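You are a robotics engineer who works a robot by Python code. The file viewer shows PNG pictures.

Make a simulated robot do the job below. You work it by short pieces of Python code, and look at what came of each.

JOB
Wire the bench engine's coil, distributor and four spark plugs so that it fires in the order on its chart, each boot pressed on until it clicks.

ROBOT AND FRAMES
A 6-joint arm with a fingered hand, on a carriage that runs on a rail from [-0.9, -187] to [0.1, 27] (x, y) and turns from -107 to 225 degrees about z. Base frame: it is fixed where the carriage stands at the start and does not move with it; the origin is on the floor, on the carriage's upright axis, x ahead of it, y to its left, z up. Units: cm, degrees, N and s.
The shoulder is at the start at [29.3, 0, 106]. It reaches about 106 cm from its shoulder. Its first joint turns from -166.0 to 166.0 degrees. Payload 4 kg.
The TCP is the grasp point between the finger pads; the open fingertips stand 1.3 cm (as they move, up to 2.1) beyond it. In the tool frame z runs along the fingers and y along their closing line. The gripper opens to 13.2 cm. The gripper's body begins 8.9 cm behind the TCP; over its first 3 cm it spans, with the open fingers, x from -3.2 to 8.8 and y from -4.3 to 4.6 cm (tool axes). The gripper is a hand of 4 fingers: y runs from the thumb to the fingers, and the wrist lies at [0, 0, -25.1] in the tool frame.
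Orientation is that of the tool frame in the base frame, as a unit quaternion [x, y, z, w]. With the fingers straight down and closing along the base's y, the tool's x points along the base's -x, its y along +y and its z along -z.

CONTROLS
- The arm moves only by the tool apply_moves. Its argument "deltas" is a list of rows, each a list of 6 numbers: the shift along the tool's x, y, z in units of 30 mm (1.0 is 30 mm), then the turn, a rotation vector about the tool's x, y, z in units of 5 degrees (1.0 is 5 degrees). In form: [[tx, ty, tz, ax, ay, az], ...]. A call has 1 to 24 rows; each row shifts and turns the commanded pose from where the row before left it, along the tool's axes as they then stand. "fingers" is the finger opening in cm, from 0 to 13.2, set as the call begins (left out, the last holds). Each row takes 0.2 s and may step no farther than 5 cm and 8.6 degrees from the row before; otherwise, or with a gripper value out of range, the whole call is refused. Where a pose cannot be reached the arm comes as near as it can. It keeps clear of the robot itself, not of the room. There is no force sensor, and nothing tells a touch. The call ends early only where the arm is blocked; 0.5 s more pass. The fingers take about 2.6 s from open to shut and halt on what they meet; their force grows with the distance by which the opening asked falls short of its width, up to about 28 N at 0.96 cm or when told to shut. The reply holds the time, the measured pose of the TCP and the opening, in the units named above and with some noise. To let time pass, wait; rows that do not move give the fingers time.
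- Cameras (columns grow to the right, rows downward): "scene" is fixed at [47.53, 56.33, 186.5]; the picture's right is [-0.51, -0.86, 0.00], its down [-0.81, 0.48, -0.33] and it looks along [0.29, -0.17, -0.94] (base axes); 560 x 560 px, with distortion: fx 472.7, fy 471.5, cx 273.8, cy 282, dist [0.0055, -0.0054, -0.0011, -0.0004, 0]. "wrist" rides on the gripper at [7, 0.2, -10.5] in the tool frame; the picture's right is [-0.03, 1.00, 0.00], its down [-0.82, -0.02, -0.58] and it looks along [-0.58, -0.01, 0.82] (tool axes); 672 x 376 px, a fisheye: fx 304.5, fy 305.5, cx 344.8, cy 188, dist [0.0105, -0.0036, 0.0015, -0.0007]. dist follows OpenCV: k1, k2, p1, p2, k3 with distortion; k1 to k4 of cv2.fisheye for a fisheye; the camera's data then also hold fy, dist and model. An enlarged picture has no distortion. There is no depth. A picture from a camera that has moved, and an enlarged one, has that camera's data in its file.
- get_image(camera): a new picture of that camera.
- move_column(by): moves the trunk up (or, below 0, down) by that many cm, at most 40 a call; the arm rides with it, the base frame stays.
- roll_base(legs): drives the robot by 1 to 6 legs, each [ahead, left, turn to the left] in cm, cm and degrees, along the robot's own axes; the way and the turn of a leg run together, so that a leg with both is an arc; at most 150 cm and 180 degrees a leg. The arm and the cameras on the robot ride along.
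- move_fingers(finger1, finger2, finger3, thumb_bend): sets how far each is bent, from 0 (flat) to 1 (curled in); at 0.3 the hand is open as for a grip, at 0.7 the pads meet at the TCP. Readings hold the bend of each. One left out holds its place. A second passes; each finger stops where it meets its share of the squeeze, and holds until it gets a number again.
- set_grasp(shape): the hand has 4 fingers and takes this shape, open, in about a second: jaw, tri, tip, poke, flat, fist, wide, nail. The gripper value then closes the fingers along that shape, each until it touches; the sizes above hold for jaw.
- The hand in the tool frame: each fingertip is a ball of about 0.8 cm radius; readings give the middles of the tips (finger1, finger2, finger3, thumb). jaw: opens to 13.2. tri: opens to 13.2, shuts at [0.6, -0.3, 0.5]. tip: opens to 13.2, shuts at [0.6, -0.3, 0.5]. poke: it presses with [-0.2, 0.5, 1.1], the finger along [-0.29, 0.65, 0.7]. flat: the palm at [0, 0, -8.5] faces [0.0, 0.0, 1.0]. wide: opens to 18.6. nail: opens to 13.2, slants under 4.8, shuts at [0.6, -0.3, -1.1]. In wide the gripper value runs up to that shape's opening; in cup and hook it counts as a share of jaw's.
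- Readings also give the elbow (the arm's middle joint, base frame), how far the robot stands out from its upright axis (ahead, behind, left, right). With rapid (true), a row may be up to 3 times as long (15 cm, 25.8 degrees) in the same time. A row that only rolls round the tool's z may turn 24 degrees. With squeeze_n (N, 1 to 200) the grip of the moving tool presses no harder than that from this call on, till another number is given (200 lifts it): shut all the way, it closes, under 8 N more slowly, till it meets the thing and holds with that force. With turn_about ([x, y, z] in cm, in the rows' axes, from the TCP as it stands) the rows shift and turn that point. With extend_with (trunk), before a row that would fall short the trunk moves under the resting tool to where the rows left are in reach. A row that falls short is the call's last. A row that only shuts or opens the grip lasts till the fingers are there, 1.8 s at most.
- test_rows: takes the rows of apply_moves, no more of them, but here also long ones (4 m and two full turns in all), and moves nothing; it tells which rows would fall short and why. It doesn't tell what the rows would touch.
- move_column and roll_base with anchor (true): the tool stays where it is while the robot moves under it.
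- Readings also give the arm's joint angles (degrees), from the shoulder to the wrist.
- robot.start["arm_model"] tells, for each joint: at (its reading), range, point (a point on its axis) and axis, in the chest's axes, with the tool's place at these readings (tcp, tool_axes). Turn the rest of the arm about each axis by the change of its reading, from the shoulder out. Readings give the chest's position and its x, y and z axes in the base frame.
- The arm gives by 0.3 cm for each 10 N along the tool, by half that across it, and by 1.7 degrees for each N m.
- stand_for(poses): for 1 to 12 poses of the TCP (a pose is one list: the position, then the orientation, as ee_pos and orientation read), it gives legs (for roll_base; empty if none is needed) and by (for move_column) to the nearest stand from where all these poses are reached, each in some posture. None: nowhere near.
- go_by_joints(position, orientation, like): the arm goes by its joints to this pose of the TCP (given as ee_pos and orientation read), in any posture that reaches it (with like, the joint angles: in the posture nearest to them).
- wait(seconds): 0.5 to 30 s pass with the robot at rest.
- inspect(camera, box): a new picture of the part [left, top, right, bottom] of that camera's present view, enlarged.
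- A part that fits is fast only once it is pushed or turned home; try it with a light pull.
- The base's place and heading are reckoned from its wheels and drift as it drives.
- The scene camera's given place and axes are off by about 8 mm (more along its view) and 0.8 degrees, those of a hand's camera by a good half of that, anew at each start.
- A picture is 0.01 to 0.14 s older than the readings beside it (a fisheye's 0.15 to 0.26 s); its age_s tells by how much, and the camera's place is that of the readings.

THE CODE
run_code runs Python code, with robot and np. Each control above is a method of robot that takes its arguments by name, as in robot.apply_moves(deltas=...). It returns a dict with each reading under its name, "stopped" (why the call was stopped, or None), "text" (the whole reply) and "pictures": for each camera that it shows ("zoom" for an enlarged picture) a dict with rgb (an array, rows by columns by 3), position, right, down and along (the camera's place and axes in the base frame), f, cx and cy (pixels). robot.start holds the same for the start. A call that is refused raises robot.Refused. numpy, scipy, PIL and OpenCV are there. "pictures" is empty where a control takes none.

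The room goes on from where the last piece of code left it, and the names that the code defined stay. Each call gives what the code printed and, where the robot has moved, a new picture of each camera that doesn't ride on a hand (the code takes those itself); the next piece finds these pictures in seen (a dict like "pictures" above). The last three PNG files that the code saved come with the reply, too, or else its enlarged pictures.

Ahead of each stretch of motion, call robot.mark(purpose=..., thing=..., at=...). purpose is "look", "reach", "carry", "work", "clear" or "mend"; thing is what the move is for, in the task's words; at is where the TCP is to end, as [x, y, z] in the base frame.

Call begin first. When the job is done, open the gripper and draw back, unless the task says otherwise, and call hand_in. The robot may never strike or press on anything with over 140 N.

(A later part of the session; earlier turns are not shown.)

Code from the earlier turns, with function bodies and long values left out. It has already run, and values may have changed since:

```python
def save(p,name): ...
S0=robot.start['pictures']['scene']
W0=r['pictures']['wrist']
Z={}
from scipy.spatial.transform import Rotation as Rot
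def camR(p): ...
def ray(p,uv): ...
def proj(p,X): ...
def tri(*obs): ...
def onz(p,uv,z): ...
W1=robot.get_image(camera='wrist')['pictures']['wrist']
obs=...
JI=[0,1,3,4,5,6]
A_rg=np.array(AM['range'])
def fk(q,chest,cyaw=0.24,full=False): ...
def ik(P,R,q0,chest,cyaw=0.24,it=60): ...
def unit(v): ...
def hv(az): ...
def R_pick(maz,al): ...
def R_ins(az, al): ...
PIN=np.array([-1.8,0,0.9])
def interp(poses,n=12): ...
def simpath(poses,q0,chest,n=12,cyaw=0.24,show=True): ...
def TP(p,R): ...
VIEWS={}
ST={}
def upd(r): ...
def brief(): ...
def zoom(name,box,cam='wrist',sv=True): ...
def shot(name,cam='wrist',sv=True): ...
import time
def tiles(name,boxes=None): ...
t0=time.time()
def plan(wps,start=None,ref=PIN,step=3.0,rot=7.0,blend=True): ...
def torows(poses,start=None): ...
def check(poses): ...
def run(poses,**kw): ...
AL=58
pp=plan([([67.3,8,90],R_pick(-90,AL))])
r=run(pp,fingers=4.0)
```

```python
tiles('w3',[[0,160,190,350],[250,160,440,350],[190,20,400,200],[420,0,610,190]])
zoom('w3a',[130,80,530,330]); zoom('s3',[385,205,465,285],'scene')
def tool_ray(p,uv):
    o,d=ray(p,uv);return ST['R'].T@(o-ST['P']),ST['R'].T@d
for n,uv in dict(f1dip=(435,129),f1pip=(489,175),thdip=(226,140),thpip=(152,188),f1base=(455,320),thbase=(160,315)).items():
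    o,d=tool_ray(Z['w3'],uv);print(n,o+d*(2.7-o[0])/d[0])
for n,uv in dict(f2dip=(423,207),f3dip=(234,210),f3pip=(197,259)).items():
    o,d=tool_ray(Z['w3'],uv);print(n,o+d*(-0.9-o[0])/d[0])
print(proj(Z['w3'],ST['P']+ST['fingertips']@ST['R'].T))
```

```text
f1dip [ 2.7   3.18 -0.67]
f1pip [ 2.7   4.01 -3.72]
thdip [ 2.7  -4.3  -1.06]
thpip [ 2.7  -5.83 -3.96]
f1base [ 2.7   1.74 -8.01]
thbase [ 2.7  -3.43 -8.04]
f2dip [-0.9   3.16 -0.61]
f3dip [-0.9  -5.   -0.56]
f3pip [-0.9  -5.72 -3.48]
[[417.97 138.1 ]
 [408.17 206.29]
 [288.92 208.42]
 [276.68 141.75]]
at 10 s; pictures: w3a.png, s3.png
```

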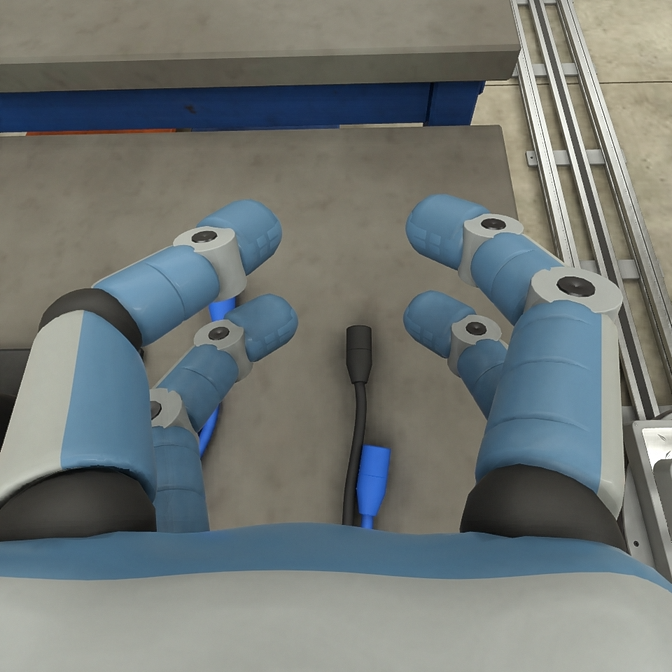

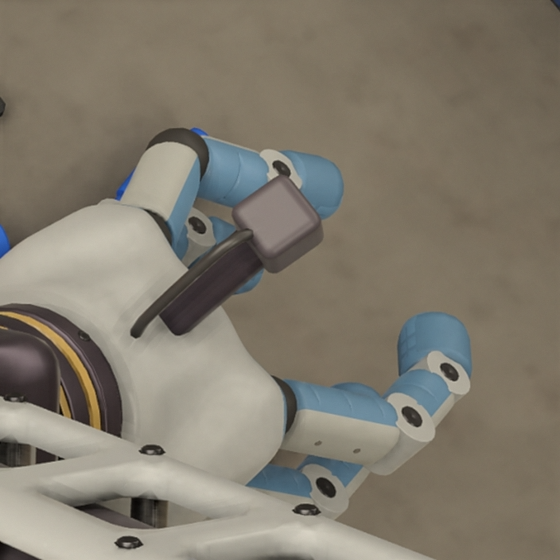

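```python
zoom('w3b',[0,195,130,325]); zoom('w3c',[260,175,420,345]); zoom('w3d',[20,20,460,120])
```

```text
at 10 s; pictures: w3b.png, w3c.png, w3d.png
```

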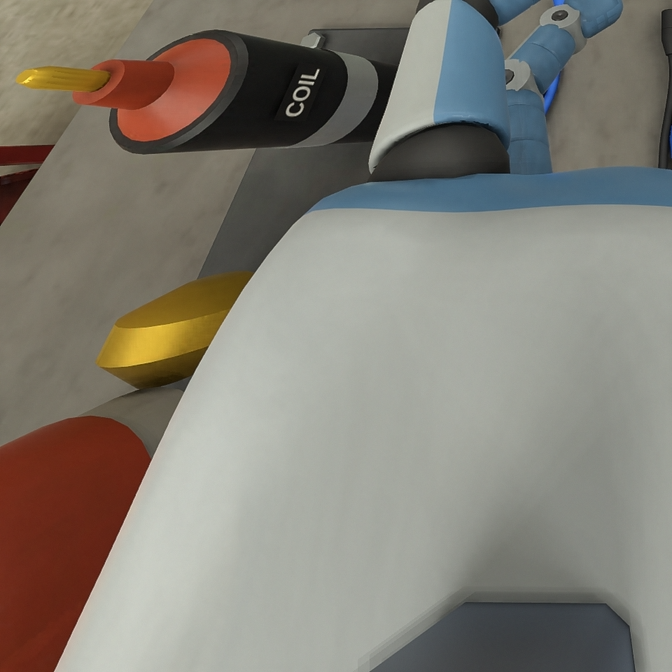

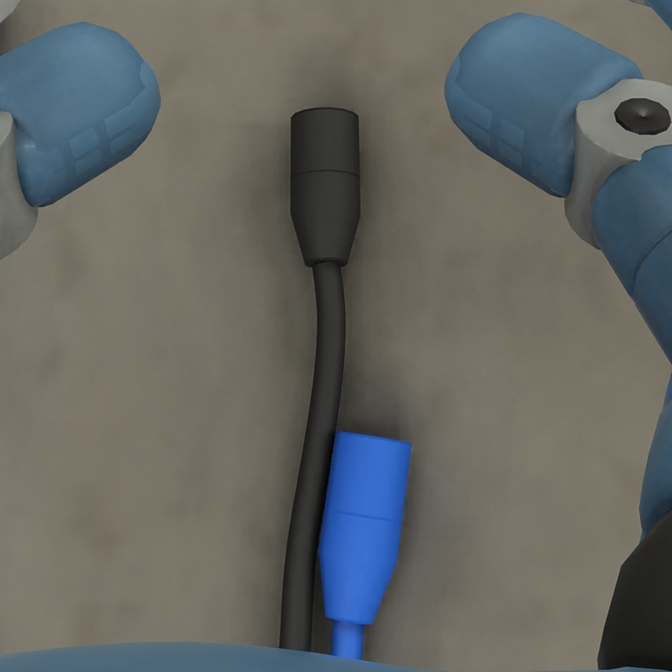

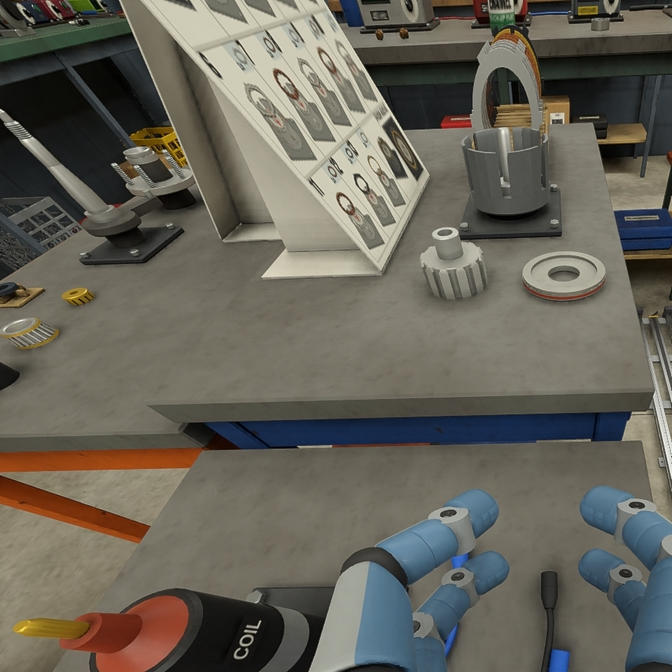

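```python
from scipy.optimize import least_squares
CAMP=np.array([7,0.2,-10.5])
# nominal camera axes in the tool frame
print(ST['R'].T@camR(Z['w3']), ST['R'].T@(Z['w3']['position']-ST['P']), Z['w3a']['f'],Z['w3c']['f'])
CAMR=ST['R'].T@camR(Z['w3'])
def orth(M):
    u,s,vt=np.linalg.svd(M);return u@vt
CAMR=orth(CAMR)
obs.update({
'blk_end':[('c',(511,211)),('wa',(131,122)),('w3c',(324.5,115))],
'blk_neck':[('c',(468,236)),('wa',(197,119)),('w3c',(325.5,261))],
'l4a':[('w1b',(171,217)),('w2a',(350,425))],'l4b':[('w1b',(253,217)),('w2a',(411,424))],'l4c':[('w1b',(262,281)),('w2a',(421,489))],'l4d':[('w1b',(177,282)),('w2a',(357,490))],
'bolt3':[('a',(97,392)),('wb',(274,350)),('w2b',(211,332))],
'bolt1':[('d',(497,230)),('wc',(52,156))],'bolt2':[('d',(377,70)),('wc',(68,350)),('w3b',(311,39))],
'AL_neck':[('b',(173,471)),('wb',(399,155)),('w2b',(353,94))],
'BL_neck':[('b',(124,231)),('wb',(251,301)),('w2b',(170,277))],
'CL_neck':[('b',(257,290)),('wb',(238,233))],
'C_end':[('c',(478,86)),('wa',(80,268))],'C_neck':[('c',(437,113)),('wa',(141,263))],
'blk2_end':[('b',(395,37)),('w2a',(462,292)),('w1b',(319,43))],'blk2_neck':[('b',(442,37)),('w2a',(400,269)),('w1c',(582,402))],
})
obs['coil'].append(('w3b',(19,77)));obs['B_end'].append(('w3c',(374,439.5)));obs['B_neck'].append(('w3c',(348,618.5)))
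obs['p1'].append(('w2b',(206,506)));obs['A_end'].append(('w2a',(83,77.5)));obs['A_neck'].append(('w2a',(169,65)))
ra=Z['w3a']['f']*0.8/11.8
tipobs=[('w3c',(93,89),[-1.8,-2.8,0.55]),('w3c',(512,80),[-1.8,2.8,0.55]),('w3a',(283-ra,199+ra),[1.8,-2.83,0.5]),('w3a',(406+ra,195+ra),[1.8,2.83,0.5])]
def vkey(n): return tuple(np.round(Z[n]['position'],2))
def isscene(n): return Z[n]['position'][2]>180
def lray(p,uv):
    o,d=ray(p,uv);return orth(camR(p)).T@d
CAL={}
def BA(verbose=True):
    names=list(obs);keys=sorted({vkey(n) for v in obs.values() for n,_ in v if not isscene(n)})
    O=[(i,n,lray(Z[n],uv)) for i,k in enumerate(names) for n,uv in obs[k]]
    T=[(lray(Z[n],uv),np.array(X)) for n,uv,X in tipobs]
    X0=np.array([tri(*[(Z[n],uv) for n,uv in obs[k]])[0] for k in names])
    nv=len(keys);k0=tuple(np.round(W0['position'],2))
    pi=np.array([o[0] for o in O]);D=np.array([o[2] for o in O]);sc=np.array([isscene(o[1]) for o in O])
    vi=np.array([0 if isscene(o[1]) else keys.index(vkey(o[1])) for o in O])
    C0=np.array([Z[o[1]]['position'] for o in O]);R0=np.array([orth(camR(Z[o[1]])) for o in O])
    sg=np.array([max(1.2/Z[o[1]]['f'],0.0004) for o in O])
    def res(x,ret=False):
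        m=x[:6];s=x[6:12];v=x[12:12+6*nv].reshape(nv,6);X=x[12+6*nv:].reshape(-1,3)
        e=np.where(sc[:,None],s,m)
        Rm=Rot.from_rotvec(np.radians(e[:,3:])).as_matrix()
        vv=np.where(sc[:,None],0,v[vi]);Rv=Rot.from_rotvec(np.radians(vv[:,3:])).as_matrix()
        C=C0+np.einsum('nij,nj->ni',R0,e[:,:3])+vv[:,:3];R=Rv@R0@Rm
        c=np.einsum('nji,nj->ni',R,X[pi]-C);dist=np.linalg.norm(c,axis=1);c/=dist[:,None]
        r=(c-D)/np.hypot(sg,0.025/dist)[:,None]
        if ret: return np.linalg.norm(c-D,axis=1)*dist
        Rc=CAMR@Rot.from_rotvec(np.radians(m[3:])).as_matrix();Cc=CAMP+CAMR@m[:3]
        rt=[(unit(Rc.T@(Xt-Cc))-d)*13/0.07 for d,Xt in T]
        pv=np.array([[.25,.25,.1,.1,.1,.15] if k==k0 else [.06,.06,.06,.1,.1,.1] for k in keys])
        return np.r_[r.ravel(),np.ravel(rt),m/[.5,.5,.5,.5,.5,.5],s/[1,1,1.5,.8,.8,.8],(v/pv).ravel()]
    sol=least_squares(res,np.r_[np.zeros(12+6*nv),X0.ravel()],loss='soft_l1',f_scale=2)
    x=sol.x;cov=np.linalg.inv(sol.jac.T@sol.jac);sd=np.sqrt(np.diag(cov))
    CAL.update(m=x[:6],s=x[6:12],v=dict(zip(keys,x[12:12+6*nv].reshape(nv,6))),X=dict(zip(names,x[12+6*nv:].reshape(-1,3))),sd=dict(zip(names,sd[12+6*nv:].reshape(-1,3))))
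    print('mount',x[:6],'sd',sd[:6]);print('scene',x[6:12],'cost',round(sol.cost,1))
    if verbose:
        for k in keys:print(np.array(k),CAL['v'][k])
        e=res(x,True)
        for i,k in enumerate(names):print(k,CAL['X'][k],CAL['sd'][k],e[pi==i])
def cal(n,view=True):
    p=dict(Z[n]) if isinstance(n,str) else dict(n);R=orth(camR(p));s=p['position'][2]>180
    e=CAL['s'] if s else CAL['m'];v=CAL['v'].get(tuple(np.round(p['position'],2)),np.zeros(6)) if (view and not s) else np.zeros(6)
    p['position']=p['position']+R@e[:3]+v[:3];R=Rot.from_rotvec(np.radians(v[3:])).as_matrix()@R@Rot.from_rotvec(np.radians(e[3:])).as_matrix()
    p['right'],p['down'],p['along']=R.T;return p
BA()
```

```text
[[-0.03 -0.82 -0.58]
 [ 1.   -0.02 -0.01]
 [-0.   -0.58  0.82]] [  7.1    0.04 -10.42] 397.9 1078.2
mount [ 0.73  0.32 -0.5  -0.08 -0.06  0.09] sd [0.06 0.07 0.15 0.2  0.17 0.23]
scene [-0.41 -1.05  0.51  0.08 -1.    0.73] cost 18.3
[ 45.69  11.73 125.55] [-0.14  0.02  0.05  0.03 -0.01 -0.07]
[ 45.76  37.84 125.72] [ 0.01 -0.01 -0.03 -0.04  0.01 -0.  ]
[ 45.82  37.76 107.58] [-0.02  0.01 -0.01  0.01  0.03  0.02]
[ 67.17  12.8  103.34] [ 0.02  0.    0.02  0.01 -0.01  0.  ]
coil [89.51 11.34 92.91] [0.17 0.15 0.2 ] [0.05 0.02 0.04 0.04]
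ctr [89.74 27.85 92.82] [0.18 0.13 0.21] [0.01 0.02 0.02]
t2 [87.24 25.5  92.89] [0.17 0.13 0.21] [0.02 0.03 0.01]
t4 [92.07 25.45 92.88] [0.18 0.14 0.21] [0.   0.01 0.01]
t3 [92.07 30.3  92.91] [0.21 0.15 0.24] [0.02 0.03]
t1 [87.28 30.34 92.89] [0.19 0.13 0.24] [0.01 0.01]
p1 [87.55 70.66 91.8 ] [0.28 0.2  0.3 ] [0.   0.03 0.02]
p2 [87.5  61.63 91.81] [0.27 0.18 0.34] [0.   0.04]
p3 [87.43 52.54 91.77] [0.24 0.15 0.25] [0.03 0.04 0.02]
p4 [87.37 43.49 91.75] [0.25 0.14 0.26] [0.05 0.01]
B_end [66.56 12.07 78.96] [0.09 0.1  0.23] [0.11 0.07 0.07 0.03]
B_neck [67.24 15.59 78.52] [0.1  0.1  0.23] [0.1  0.06 0.08 0.05]
D_end [78.12  8.86 78.95] [0.16 0.14 0.29] [0.05 0.03 0.08]
D_neck [78.62 12.43 78.43] [0.16 0.13 0.28] [0.01 0.04 0.05]
A_end [66.04 30.67 78.77] [0.14 0.1  0.23] [0.03 0.03 0.04 0.03]
A_neck [65.61 34.27 78.64] [0.18 0.11 0.31] [0.04 0.03 0.03]
DL_neck [80.69 58.6  78.78] [0.27 0.17 0.32] [0.09 0.07 0.03]
blk_end [67.6   4.59 78.79] [0.09 0.13 0.28] [0.15 0.02 0.03]
blk_neck [67.63  8.15 78.55] [0.09 0.11 0.28] [0.06 0.03 0.02]
l4a [84.39 41.96 82.77] [0.33 0.13 0.34] [0.01 0.02]
l4b [84.58 44.99 82.64] [0.33 0.14 0.34] [0.01 0.02]
l4c [84.56 44.97 86.01] [0.31 0.14 0.31] [0. 0.]
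l4d [84.5  41.99 86.06] [0.31 0.13 0.31] [0. 0.]
bolt3 [84.44 79.03 78.64] [0.33 0.26 0.36] [0.   0.03 0.02]
bolt1 [83.77  6.58 78.64] [0.18 0.15 0.3 ] [0.03 0.02]
bolt2 [97.49  6.42 78.55] [0.22 0.18 0.28] [0.01 0.03 0.19]
AL_neck [60.53 76.29 78.63] [0.27 0.25 0.31] [0.05 0.07 0.07]
BL_neck [77.08 71.89 78.71] [0.29 0.23 0.32] [0.03 0.09 0.04]
CL_neck [68.35 65.5  78.62] [0.26 0.21 0.38] [0.   0.02]
C_end [77.05  0.44 78.92] [0.19 0.18 0.37] [0.02 0.01]
C_neck [77.    4.15 78.52] [0.19 0.16 0.35] [0.08 0.05]
blk2_end [79.59 47.61 78.66] [0.23 0.13 0.28] [0.08 0.07 0.02]
blk2_neck [77.73 44.46 78.74] [0.22 0.13 0.27] [0.01 0.01 0.01]
at 10 s; pictures: none, as the robot has not moved
```

```python
PIN=np.array([-1.8,0,0.5])
r=upd(robot.move_fingers(finger1=0.15,thumb_bend=0.15,finger2=0.605,finger3=0.605));brief()
run(plan([([67.6,6.3,82.0],R_pick(-90,AL))],ref=PIN,step=2.5))
shot('w4');zoom('w4c',[260,150,420,320]);zoom('w4b',[0,150,200,350])
```

```text
t 11.0 tcp [67.19  7.7  91.82] pinch [67.19  8.23 90.03] q [  -4.6    4.   133.3  -63.9   70.3 -136. ] bend [0.32 0.6  0.6  0.35] w 13.35
 tips [[1.78, 7.24, 0.32], [-1.81, 2.49, 0.53], [-1.82, -2.47, 0.55], [1.78, -7.68, 0.37]]
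rows 4 end [  -2.   14.  138.  -72.   63. -122.] min [  -5.    4.  133.  -72.   63. -136.] max [  -2.   14.  138.  -64.   70. -122.] maxstep 3.6 err 0.0
pos err [ 0.05 -0.11 -0.14] rot err [ 0.23 -0.07  0.04]
t 12.3 tcp [67.65  5.66 83.65] pinch [67.65  6.2  81.86] q [  -1.4   13.9  137.6  -72.1   62.7 -122.3] bend [0.15 0.6  0.6  0.3 ] w 16.73
 tips [[1.82, 8.97, -0.32], [-1.81, 2.49, 0.53], [-1.82, -2.47, 0.55], [1.83, -9.25, -0.5]]
at 12 s; pictures: scene, w4.png, w4c.png, w4b.png
```

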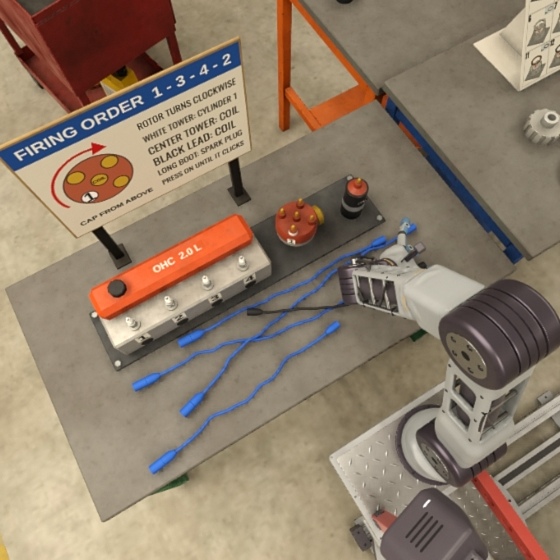

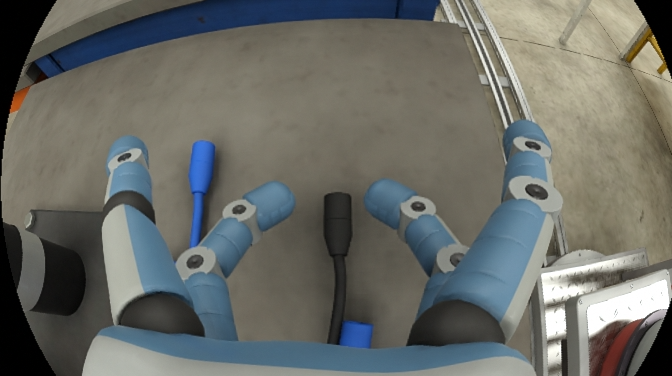

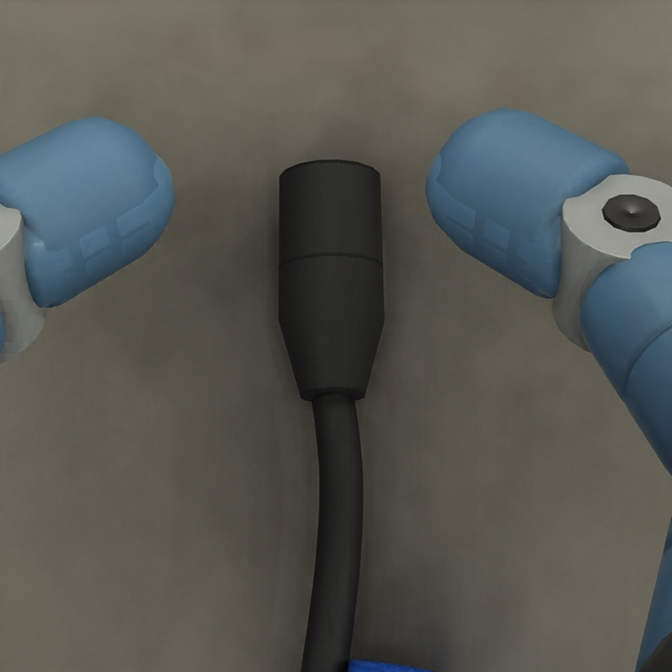

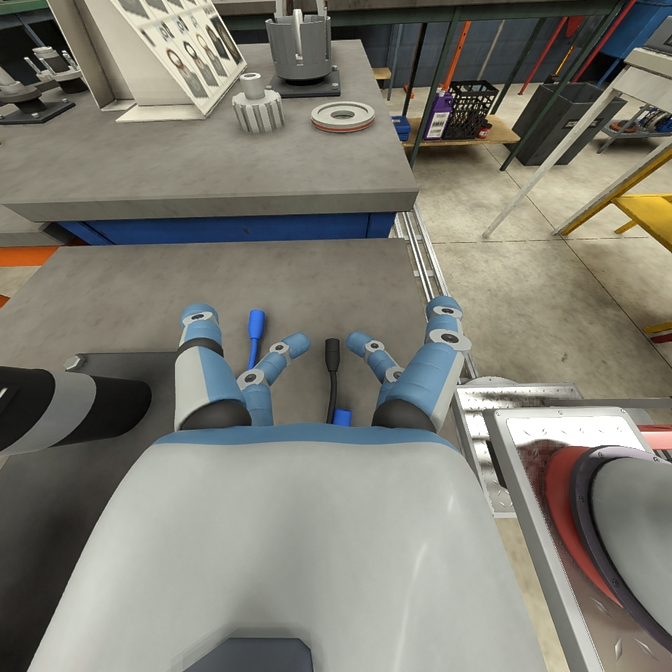

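```python
zoom('w4d',[160,125,260,225]);zoom('w4e',[5,190,75,260])
obs['blk_end'].append(('w4c',(330.5,175.5)));obs['blk_neck'].append(('w4c',(333,396)))
BA(False)
for k in ('blk_end','blk_neck','B_end','B_neck'):print(k,CAL['X'][k],CAL['sd'][k])
mid=(CAL['X']['blk_end']+CAL['X']['blk_neck'])/2
for n,w in (('w3c',69),('w4c',104)):
    p=cal(n);print(w/p['f']*((mid-p['position'])@p['along']))
```

```text
mount [ 0.69  0.31 -0.52 -0.03  0.1   0.2 ] sd [0.06 0.07 0.15 0.21 0.17 0.23]
scene [-0.22 -1.17  0.6  -0.05 -1.1   0.81] cost 29.1
blk_end [67.47  4.77 78.7 ] [0.08 0.13 0.27]
blk_neck [67.47  8.31 78.57] [0.08 0.11 0.27]
B_end [66.44 12.23 78.94] [0.09 0.1  0.23]
B_neck [67.13 15.74 78.52] [0.09 0.1  0.22]
1.6482138327616203
1.6198017320823768
at 12 s; pictures: w4d.png, w4e.png
```

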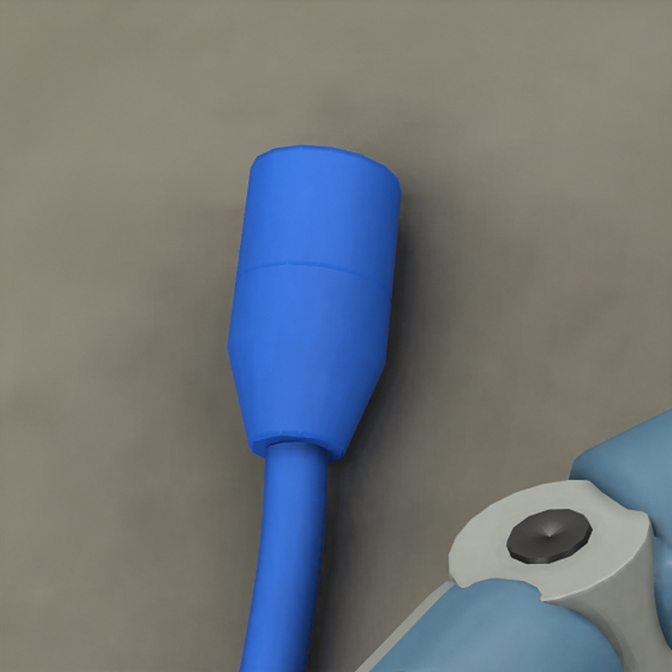

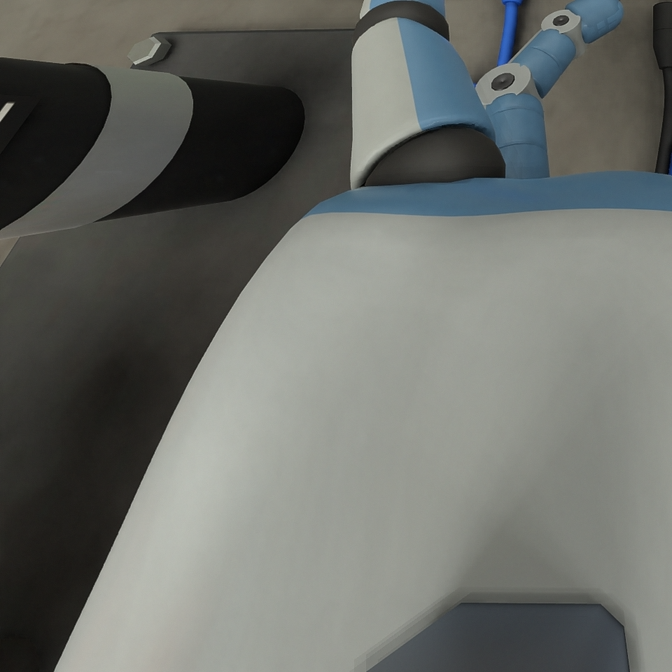

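```python
obs['C_end'].append(('w4d',(326,176)));obs['C_neck'].append(('w4d',(297,451)));obs['bolt2'].append(('w4e',(145,51)))
BA(False)
for k in ('blk_end','blk_neck','C_end','C_neck'):print(k,CAL['X'][k],CAL['sd'][k])
e,n=CAL['X']['blk_end'],CAL['X']['blk_neck'];g=e+unit(n-e)*1.7;print(g)
run(plan([([g[0],g[1],g[2]+0.15],R_pick(-90,AL))],ref=PIN,step=1.2))
zoom('w5c',[260,150,420,320])
```

```text
mount [ 0.66  0.34 -0.56  0.06  0.24  0.27] sd [0.06 0.07 0.15 0.2  0.15 0.23]
scene [-0.03 -1.36  0.49 -0.17 -1.22  0.8 ] cost 33.3
blk_end [67.46  4.73 78.57] [0.08 0.12 0.24]
blk_neck [67.48  8.29 78.39] [0.08 0.11 0.24]
C_end [77.12  0.53 78.27] [0.16 0.17 0.27]
C_neck [76.83  4.26 78.24] [0.17 0.15 0.31]
[67.47  6.43 78.49]
rows 3 end [  -2.   19.  139.  -75.   61. -115.] min [  -2.   14.  138.  -75.   61. -122.] max [  -1.   19.  139.  -72.   63. -115.] maxstep 2.5 err 0.0
pos err [ 0.04 -0.06  0.26] rot err [-0.24 -0.02  0.29]
t 13.4 tcp [67.51  5.84 80.69] pinch [67.51  6.36 78.9 ] q [  -1.9   18.4  138.8  -74.8   61.8 -116.1] bend [0.14 0.6  0.6  0.28] w 16.64
 tips [[1.82, 8.97, -0.32], [-1.81, 2.49, 0.53], [-1.82, -2.47, 0.55], [1.78, -9.09, -0.4]]
at 13 s; pictures: scene, w5c.png
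```

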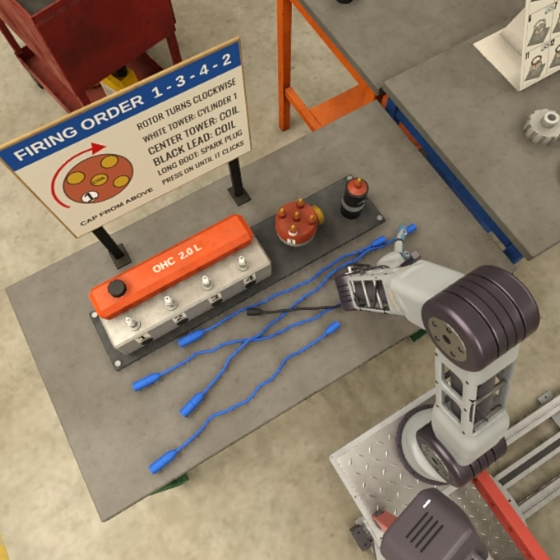

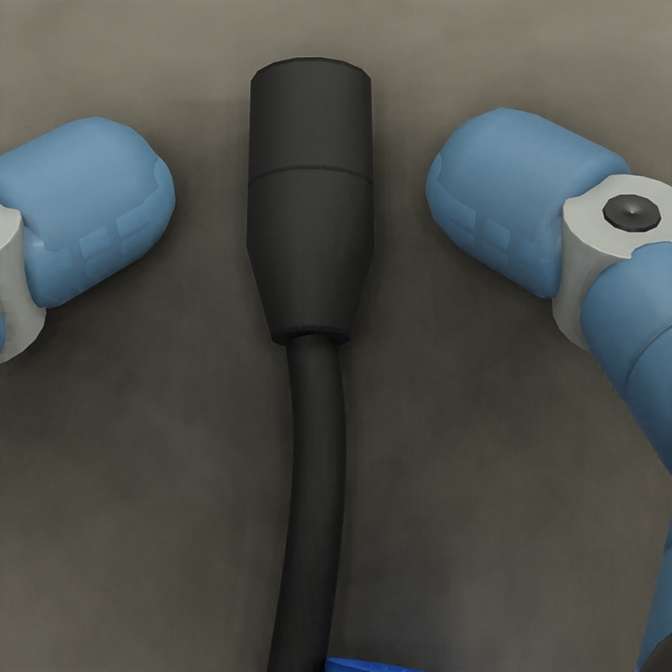

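```python
obs['blk_end'].append(('w5c',(311,80)));obs['blk_neck'].append(('w5c',(311,339)))
BA(False)
for k in ('blk_end','blk_neck'):print(k,CAL['X'][k],CAL['sd'][k])
mid=(CAL['X']['blk_end']+CAL['X']['blk_neck'])/2
for n,w in (('w3c',69),('w4c',104),('w5c',124.5)):
    p=cal(n);print(w/p['f']*((mid-p['position'])@p['along']),(mid-p['position'])@p['along'])
print((ST['P']+ST['R']@PIN-p['position'])@p['along'])
r=upd(robot.move_fingers(finger2=0.8,finger3=0.8));brief()
zoom('w6c',[260,150,420,320])
```

```text
mount [ 0.65  0.35 -0.58  0.1   0.27  0.27] sd [0.06 0.07 0.14 0.2  0.15 0.23]
scene [-0.03 -1.4   0.51 -0.22 -1.21  0.8 ] cost 34.5
blk_end [67.41  4.78 78.65] [0.06 0.11 0.22]
blk_neck [67.42  8.33 78.42] [0.07 0.09 0.24]
1.6566350490780741 25.886723332115647
1.6364394573209617 17.58385666880937
1.661872390221558 14.916806394157359
14.660388568093314
t 14.7 tcp [67.5   5.89 80.72] pinch [67.49  6.41 78.92] q [  -2.1   18.5  138.7  -74.6   62.  -116.4] bend [0.14 0.62 0.72 0.23] w 16.72
 tips [[1.82, 8.97, -0.32], [-1.79, 2.15, 0.62], [-1.79, -0.54, -0.08], [1.83, -9.21, -0.37]]
at 15 s; pictures: scene, w6c.png
```

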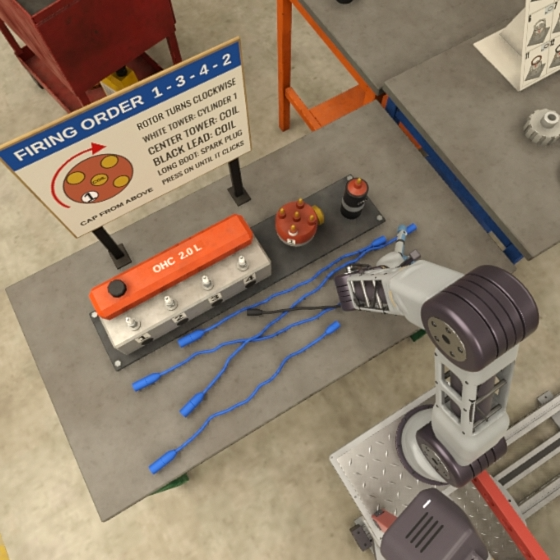

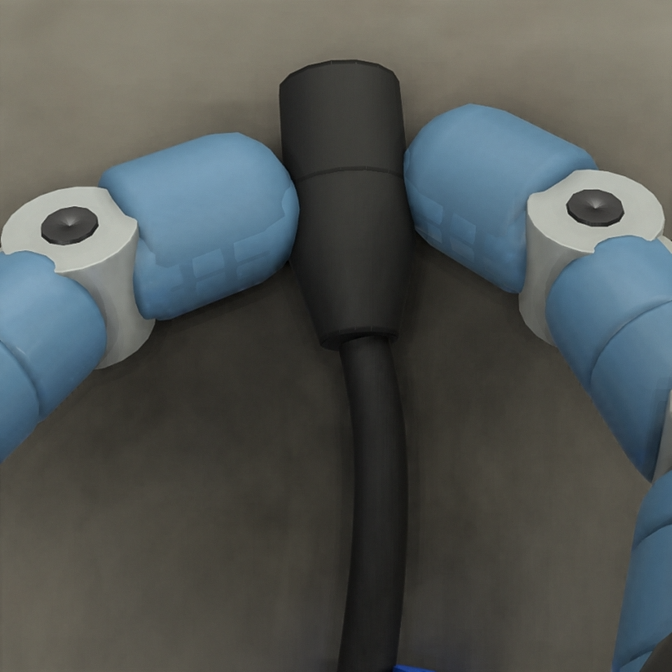

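```python
print(r['text'])
zoom('w6c',[270,150,410,290]); zoom('s6',[380,215,440,275],'scene')
```

```text
t: 14.7
ee_pos: [67.5, 5.89, 80.72]
orientation: [0.619, -0.616, 0.344, 0.347]
width: 16.72
shape: fingers
bend: [0.14, 0.62, 0.72, 0.23]
fingertips: [[1.82, 8.97, -0.32], [-1.79, 2.15, 0.62], [-1.79, -0.54, -0.08], [1.83, -9.21, -0.37]]
joint angles: [-2.1, 18.5, 0.0, 138.7, -74.6, 62.0, -116.4]
elbow: [49.48, 26.47, 126.94]
trunk travel left (down, up): [-19.5, 43.3]
robot x, y, heading: [0.18, 25.68, 0.3]
stands out: [77.7, 30.0, 26.6, 235.9]
chest position: [32.16, 25.99, 88.21]
chest axes: [[1.0, 0.0042, 0.0002], [-0.0042, 1.0, -0.0001], [-0.0002, 0.0001, 1.0]]
at 15 s; pictures: w6c.png, s6.png
```

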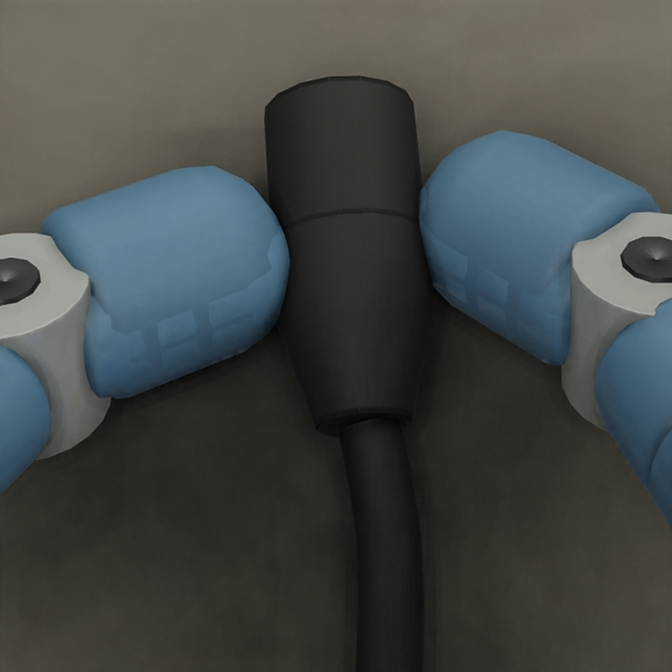

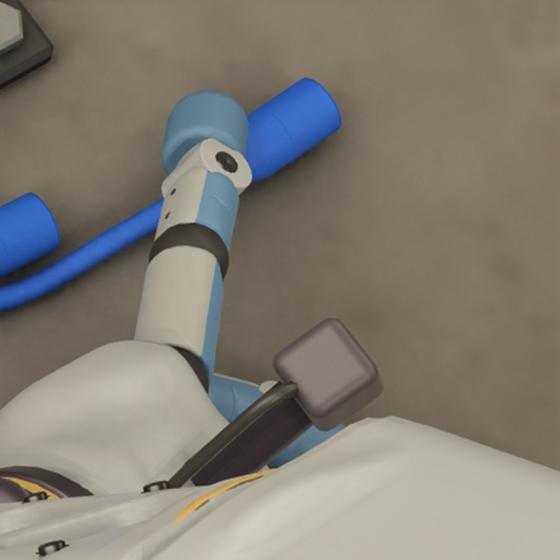

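```python
robot.mark(purpose='carry',thing='black lead, boot to the center tower',at=[89.7,27.8,96])
p0=ST['P']+ST['R']@PIN
run(plan([(p0+[0,0.5,5],R_pick(-90,AL))],ref=PIN,step=1.3))
zoom('w7c',[270,150,410,290])
```

```text
rows 4 end [  -3.   11.  137.  -70.   65. -125.] min [  -3.   11.  137.  -75.   62. -125.] max [  -2.   18.  139.  -70.   65. -116.] maxstep 2.4 err 0.0
pos err [ 0.22 -0.01 -0.02] rot err [ 0.23 -0.21  0.12]
t 15.9 tcp [67.71  6.37 85.7 ] pinch [67.72  6.91 83.91] q [  -2.6   11.2  136.9  -69.7   64.3 -125.6] bend [0.14 0.61 0.73 0.22] w 16.71
 tips [[1.82, 8.97, -0.32], [-1.77, 2.18, 0.73], [-1.82, -0.39, -0.11], [1.83, -9.21, -0.37]]
at 16 s; pictures: scene, w7c.png
```

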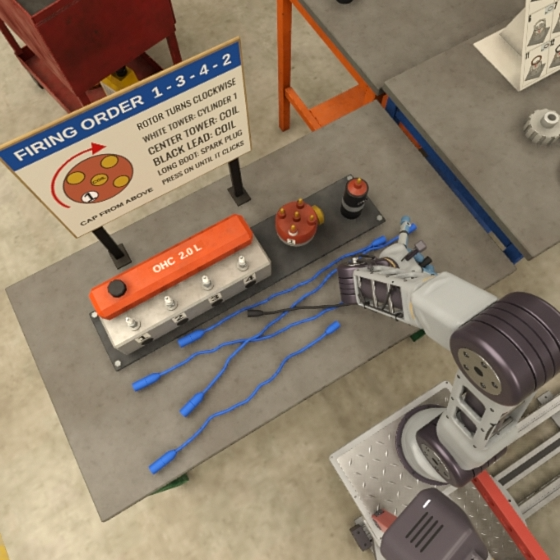

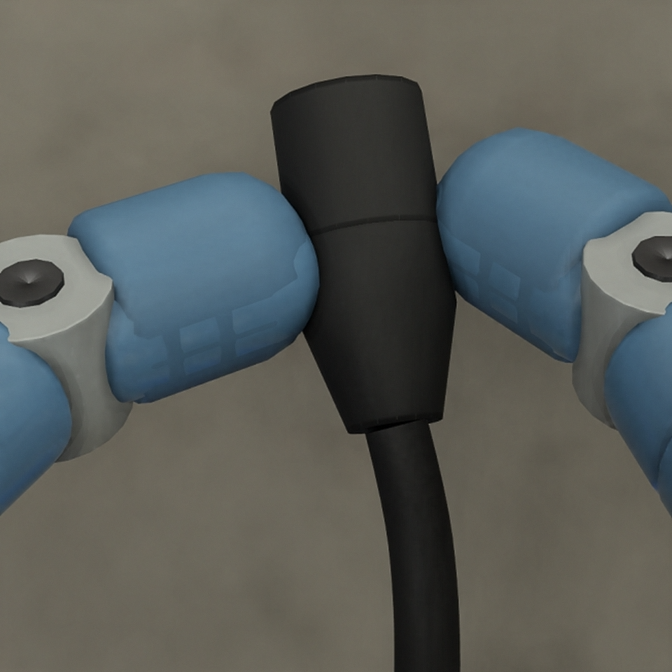

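```python
def slerp(Ra,Rb,u): return Ra@Rot.from_rotvec(Rot.from_matrix(Ra.T@Rb).as_rotvec()*u).as_matrix()
Ra=R_pick(-90,AL);Rb=R_ins(3,AL)
pp=plan([([68.5,3,92],slerp(Ra,Rb,0.12)),([70,-2,98],slerp(Ra,Rb,0.35)),([78,13,101],slerp(Ra,Rb,0.75)),([86.5,27.5,99],Rb)],ref=PIN,step=2.6,rot=6)
run(pp)
shot('w8');zoom('w8c',[270,110,430,270])
```

```text
rows 23 end [ -1.  -1. 114.   2.  35. -93.] min [  -3.   -4.  108.  -70.   35. -153.] max [ 22.  11. 137.   2.  64. -93.] maxstep 6.1 err 0.0
pos err [-0.02  0.03 -0.02] rot err [-0.25 -0.05 -0.45]
t 20.9 tcp [84.69 27.44 98.45] pinch [86.48 27.52 98.98] q [ -1.2  -1.3 114.1   0.9  35.2 -91.9] bend [0.14 0.66 0.76 0.18] w 16.88
 tips [[1.82, 8.97, -0.32], [-1.82, 1.39, 0.36], [-1.85, 0.15, -0.4], [1.8, -9.39, -0.45]]
at 21 s; pictures: scene, w8.png, w8c.png
```

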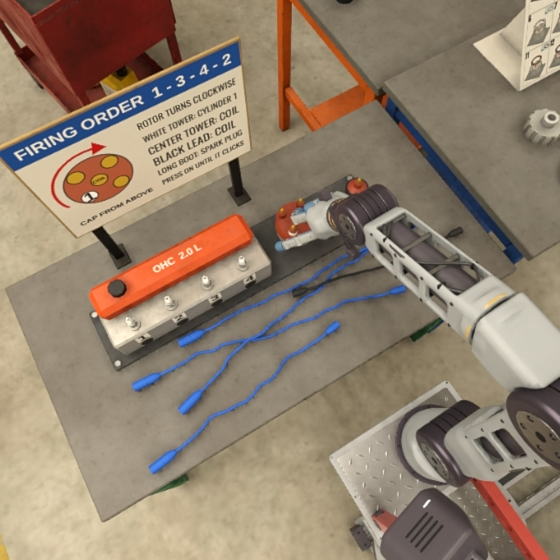

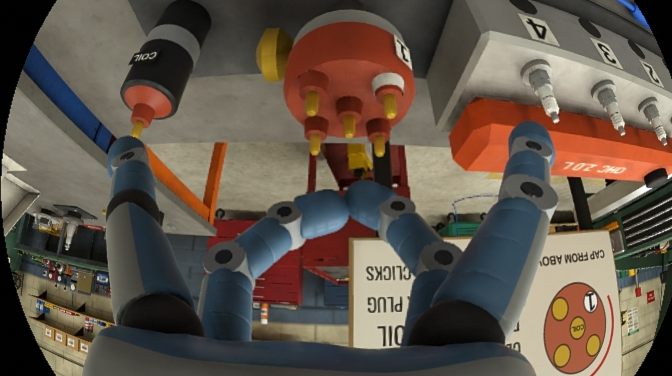

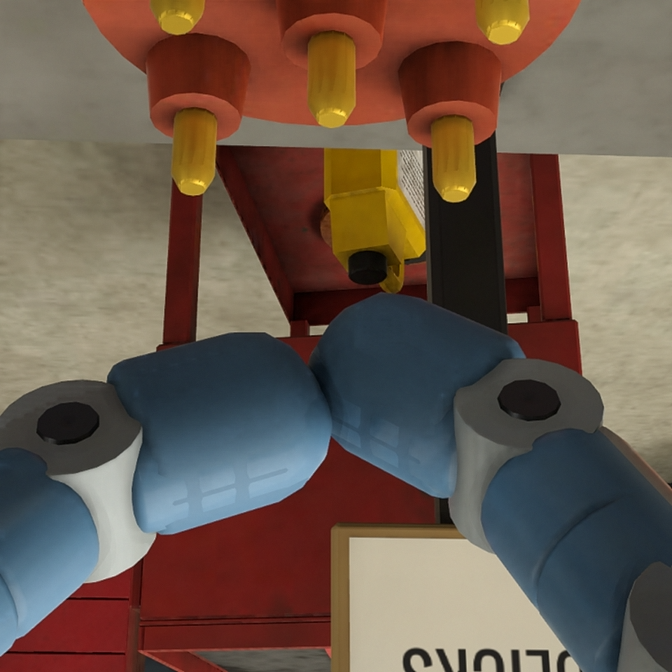

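```python
zoom('w8a',[290,75,410,170]);zoom('w8b',[520,65,672,165]);zoom('w8d',[105,80,185,160])
```

```text
at 21 s; pictures: w8a.png, w8b.png, w8d.png
```

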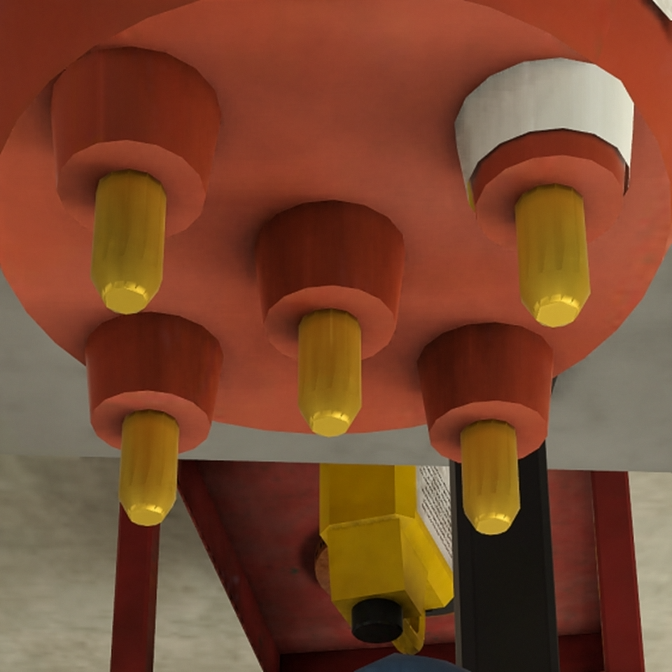

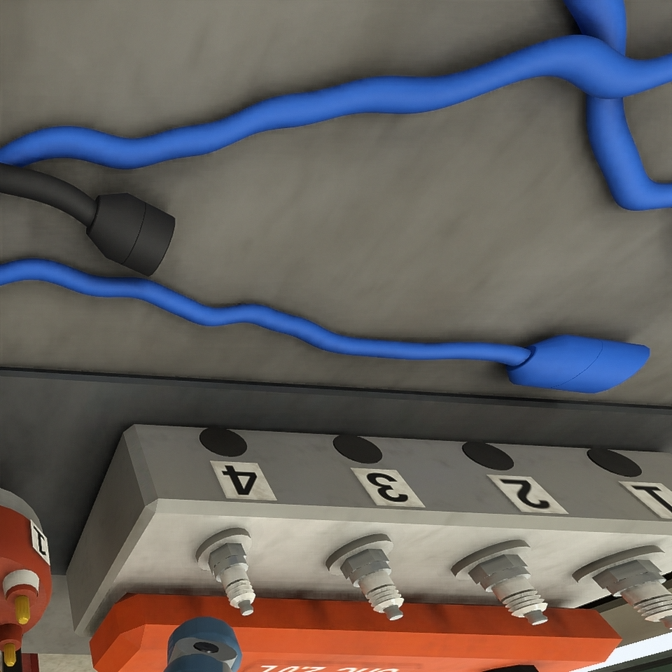

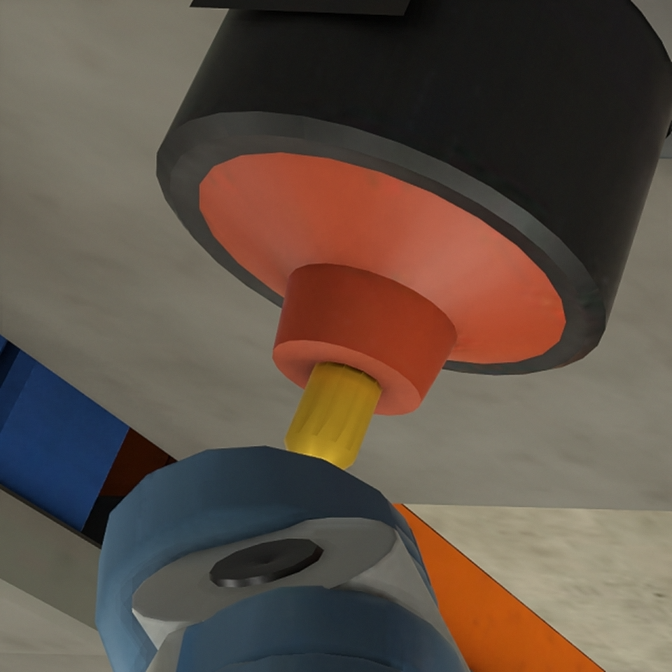

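```python
zoom('s8a',[270,200,480,340],'scene');zoom('s8b',[415,200,480,265],'scene');zoom('s8c',[270,255,350,335],'scene')
```

```text
at 21 s; pictures: s8a.png, s8b.png, s8c.png
```

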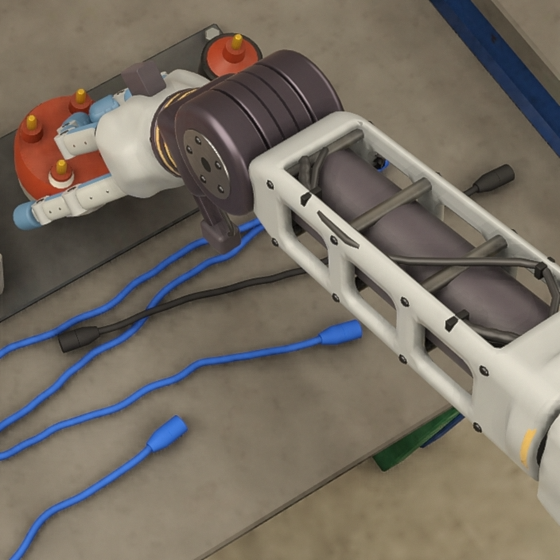

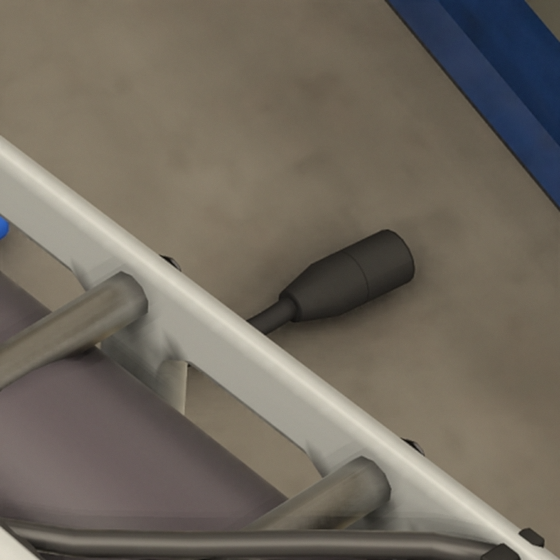

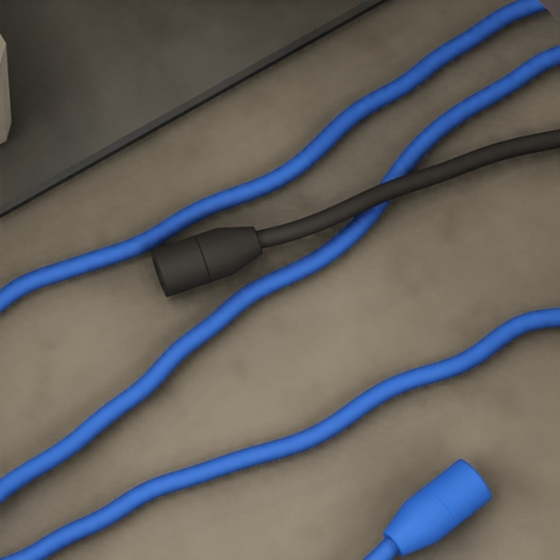

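```python
obs['t2'].append(('w8a',(124,299)));obs['t1'].append(('w8a',(555,313)));obs['ctr'].append(('w8a',(329,424)));obs['t4'].append(('w8a',(146,515)));obs['t3'].append(('w8a',(491,523)))
obs['p4'].append(('w8b',(247,611)));obs['p3'].append(('w8b',(395,616)));obs['p2'].append(('w8b',(538,620)))
obs['l4a'].append(('w8b',(209,460)));obs['l4b'].append(('w8b',(257,462)));obs['l4c'].append(('w8b',(276,501)));obs['l4d'].append(('w8b',(224,499)))
obs['DL_neck'].append(('w8b',(528,357)))
obs['K2_end']=[('s8c',(160,274)),('w8b',(163,246))];obs['K2_neck']=[('s8c',(259,238)),('w8b',(93,213))]
BA()
for k,uv in dict(end=(402,253),neck=(288,306)).items():print(k,onz(cal('s8b'),uv,78.55))
```

```text
mount [ 0.49  0.41 -1.28  0.2   0.83 -0.27] sd [0.06 0.06 0.11 0.15 0.13 0.17]
scene [ 0.25 -1.36 -0.47 -0.35 -1.5   0.25] cost 58.5
[ 45.69  11.73 125.55] [ 0.12  0.07 -0.02  0.01  0.02 -0.26]
[ 45.76  37.84 125.72] [ 0.   -0.01  0.01  0.02 -0.06 -0.11]
[ 45.82  37.76 107.58] [-0.02  0.08 -0.01  0.13  0.03  0.06]
[ 67.17  12.8  103.34] [-0.02  0.16 -0.03  0.17  0.03  0.06]
[67.27 11.12 92.19] [ 0.03 -0.01 -0.01 -0.   -0.02  0.01]
[67.35 10.89 95.13] [ 0.07 -0.09  0.09 -0.1  -0.08  0.01]
[ 73.1   27.08 103.59] [-0.07 -0.09 -0.03 -0.23  0.12  0.07]
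coil [89.41 11.92 93.18] [0.15 0.11 0.14] [0.05 0.02 0.01 0.04]
ctr [89.4  28.51 93.27] [0.14 0.09 0.13] [0.02 0.06 0.01 0.02]
t2 [86.96 26.1  93.26] [0.13 0.08 0.13] [0.02 0.04 0.03 0.02]
t4 [91.8  26.1  93.28] [0.14 0.09 0.13] [0.01 0.01 0.02 0.  ]
t3 [91.74 30.95 93.36] [0.14 0.09 0.13] [0.01 0.04 0.01]
t1 [86.93 30.96 93.34] [0.14 0.09 0.13] [0.02 0.01 0.01]
p1 [86.75 71.37 92.63] [0.21 0.16 0.24] [0.   0.05 0.02]
p2 [86.8  62.32 92.58] [0.19 0.13 0.22] [0.   0.05 0.06]
p3 [86.81 53.2  92.47] [0.17 0.11 0.17] [0.03 0.04 0.03 0.06]
p4 [86.82 44.14 92.39] [0.17 0.1  0.17] [0.06 0.02 0.03]
B_end [66.32 12.55 79.28] [0.08 0.09 0.19] [0.11 0.1  0.08 0.04]
B_neck [66.98 16.1  78.88] [0.08 0.08 0.18] [0.07 0.04 0.08 0.02]
D_end [77.97  9.43 79.16] [0.15 0.12 0.24] [0.05 0.02 0.04]
D_neck [78.42 13.02 78.68] [0.15 0.11 0.23] [0.02 0.03 0.03]
A_end [65.56 31.16 79.37] [0.12 0.08 0.19] [0.05 0.06 0.03 0.03]
A_neck [65.12 34.76 79.24] [0.16 0.09 0.28] [0.08 0.04 0.05]
DL_neck [79.97 59.33 79.53] [0.2  0.13 0.24] [0.08 0.07 0.04 0.22]
blk_end [67.39  5.03 79.15] [0.07 0.11 0.2 ] [0.09 0.02 0.01 0.04 0.01]
blk_neck [67.38  8.61 78.87] [0.07 0.09 0.22] [0.1  0.03 0.04 0.01 0.01]
l4a [84.08 42.68 83.14] [0.19 0.1  0.2 ] [0.03 0.03 0.05]
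l4b [84.11 45.71 83.15] [0.2 0.1 0.2] [0.01 0.03 0.04]
l4c [84.13 45.66 86.53] [0.19 0.1  0.18] [0.01 0.02 0.11]
l4d [84.21 42.67 86.45] [0.18 0.09 0.18] [0.03 0.02 0.07]
bolt3 [83.47 79.85 79.54] [0.25 0.21 0.31] [0.02 0.04 0.03]
bolt1 [83.64  7.2  78.82] [0.16 0.12 0.24] [0.03 0.02]
bolt2 [97.42  7.17 78.63] [0.19 0.13 0.2 ] [0.01 0.05 0.45 0.04]
AL_neck [59.55 76.84 79.57] [0.21 0.21 0.28] [0.03 0.07 0.04]
BL_neck [76.18 72.61 79.56] [0.22 0.18 0.28] [0.05 0.1  0.06]
CL_neck [67.5  66.1  79.49] [0.2  0.17 0.35] [0.   0.01]
C_end [77.08  0.92 78.8 ] [0.15 0.15 0.25] [0.1  0.04 0.01]
C_neck [76.78  4.65 78.74] [0.17 0.13 0.3 ] [0.13 0.09 0.02]
blk2_end [79.   48.3  79.26] [0.19 0.1  0.23] [0.07 0.07 0.02]
blk2_neck [77.17 45.12 79.31] [0.19 0.1  0.22] [0.03 0.02 0.02]
K2_end [77.27 36.65 79.34] [0.14 0.09 0.28] [0.02 0.08]
K2_neck [76.59 33.08 79.45] [0.14 0.09 0.31] [0.   0.01]
end [70.43 -8.63 78.55]
neck [70.77 -4.78 78.55]
at 21 s; pictures: none, as the robot has not moved
```

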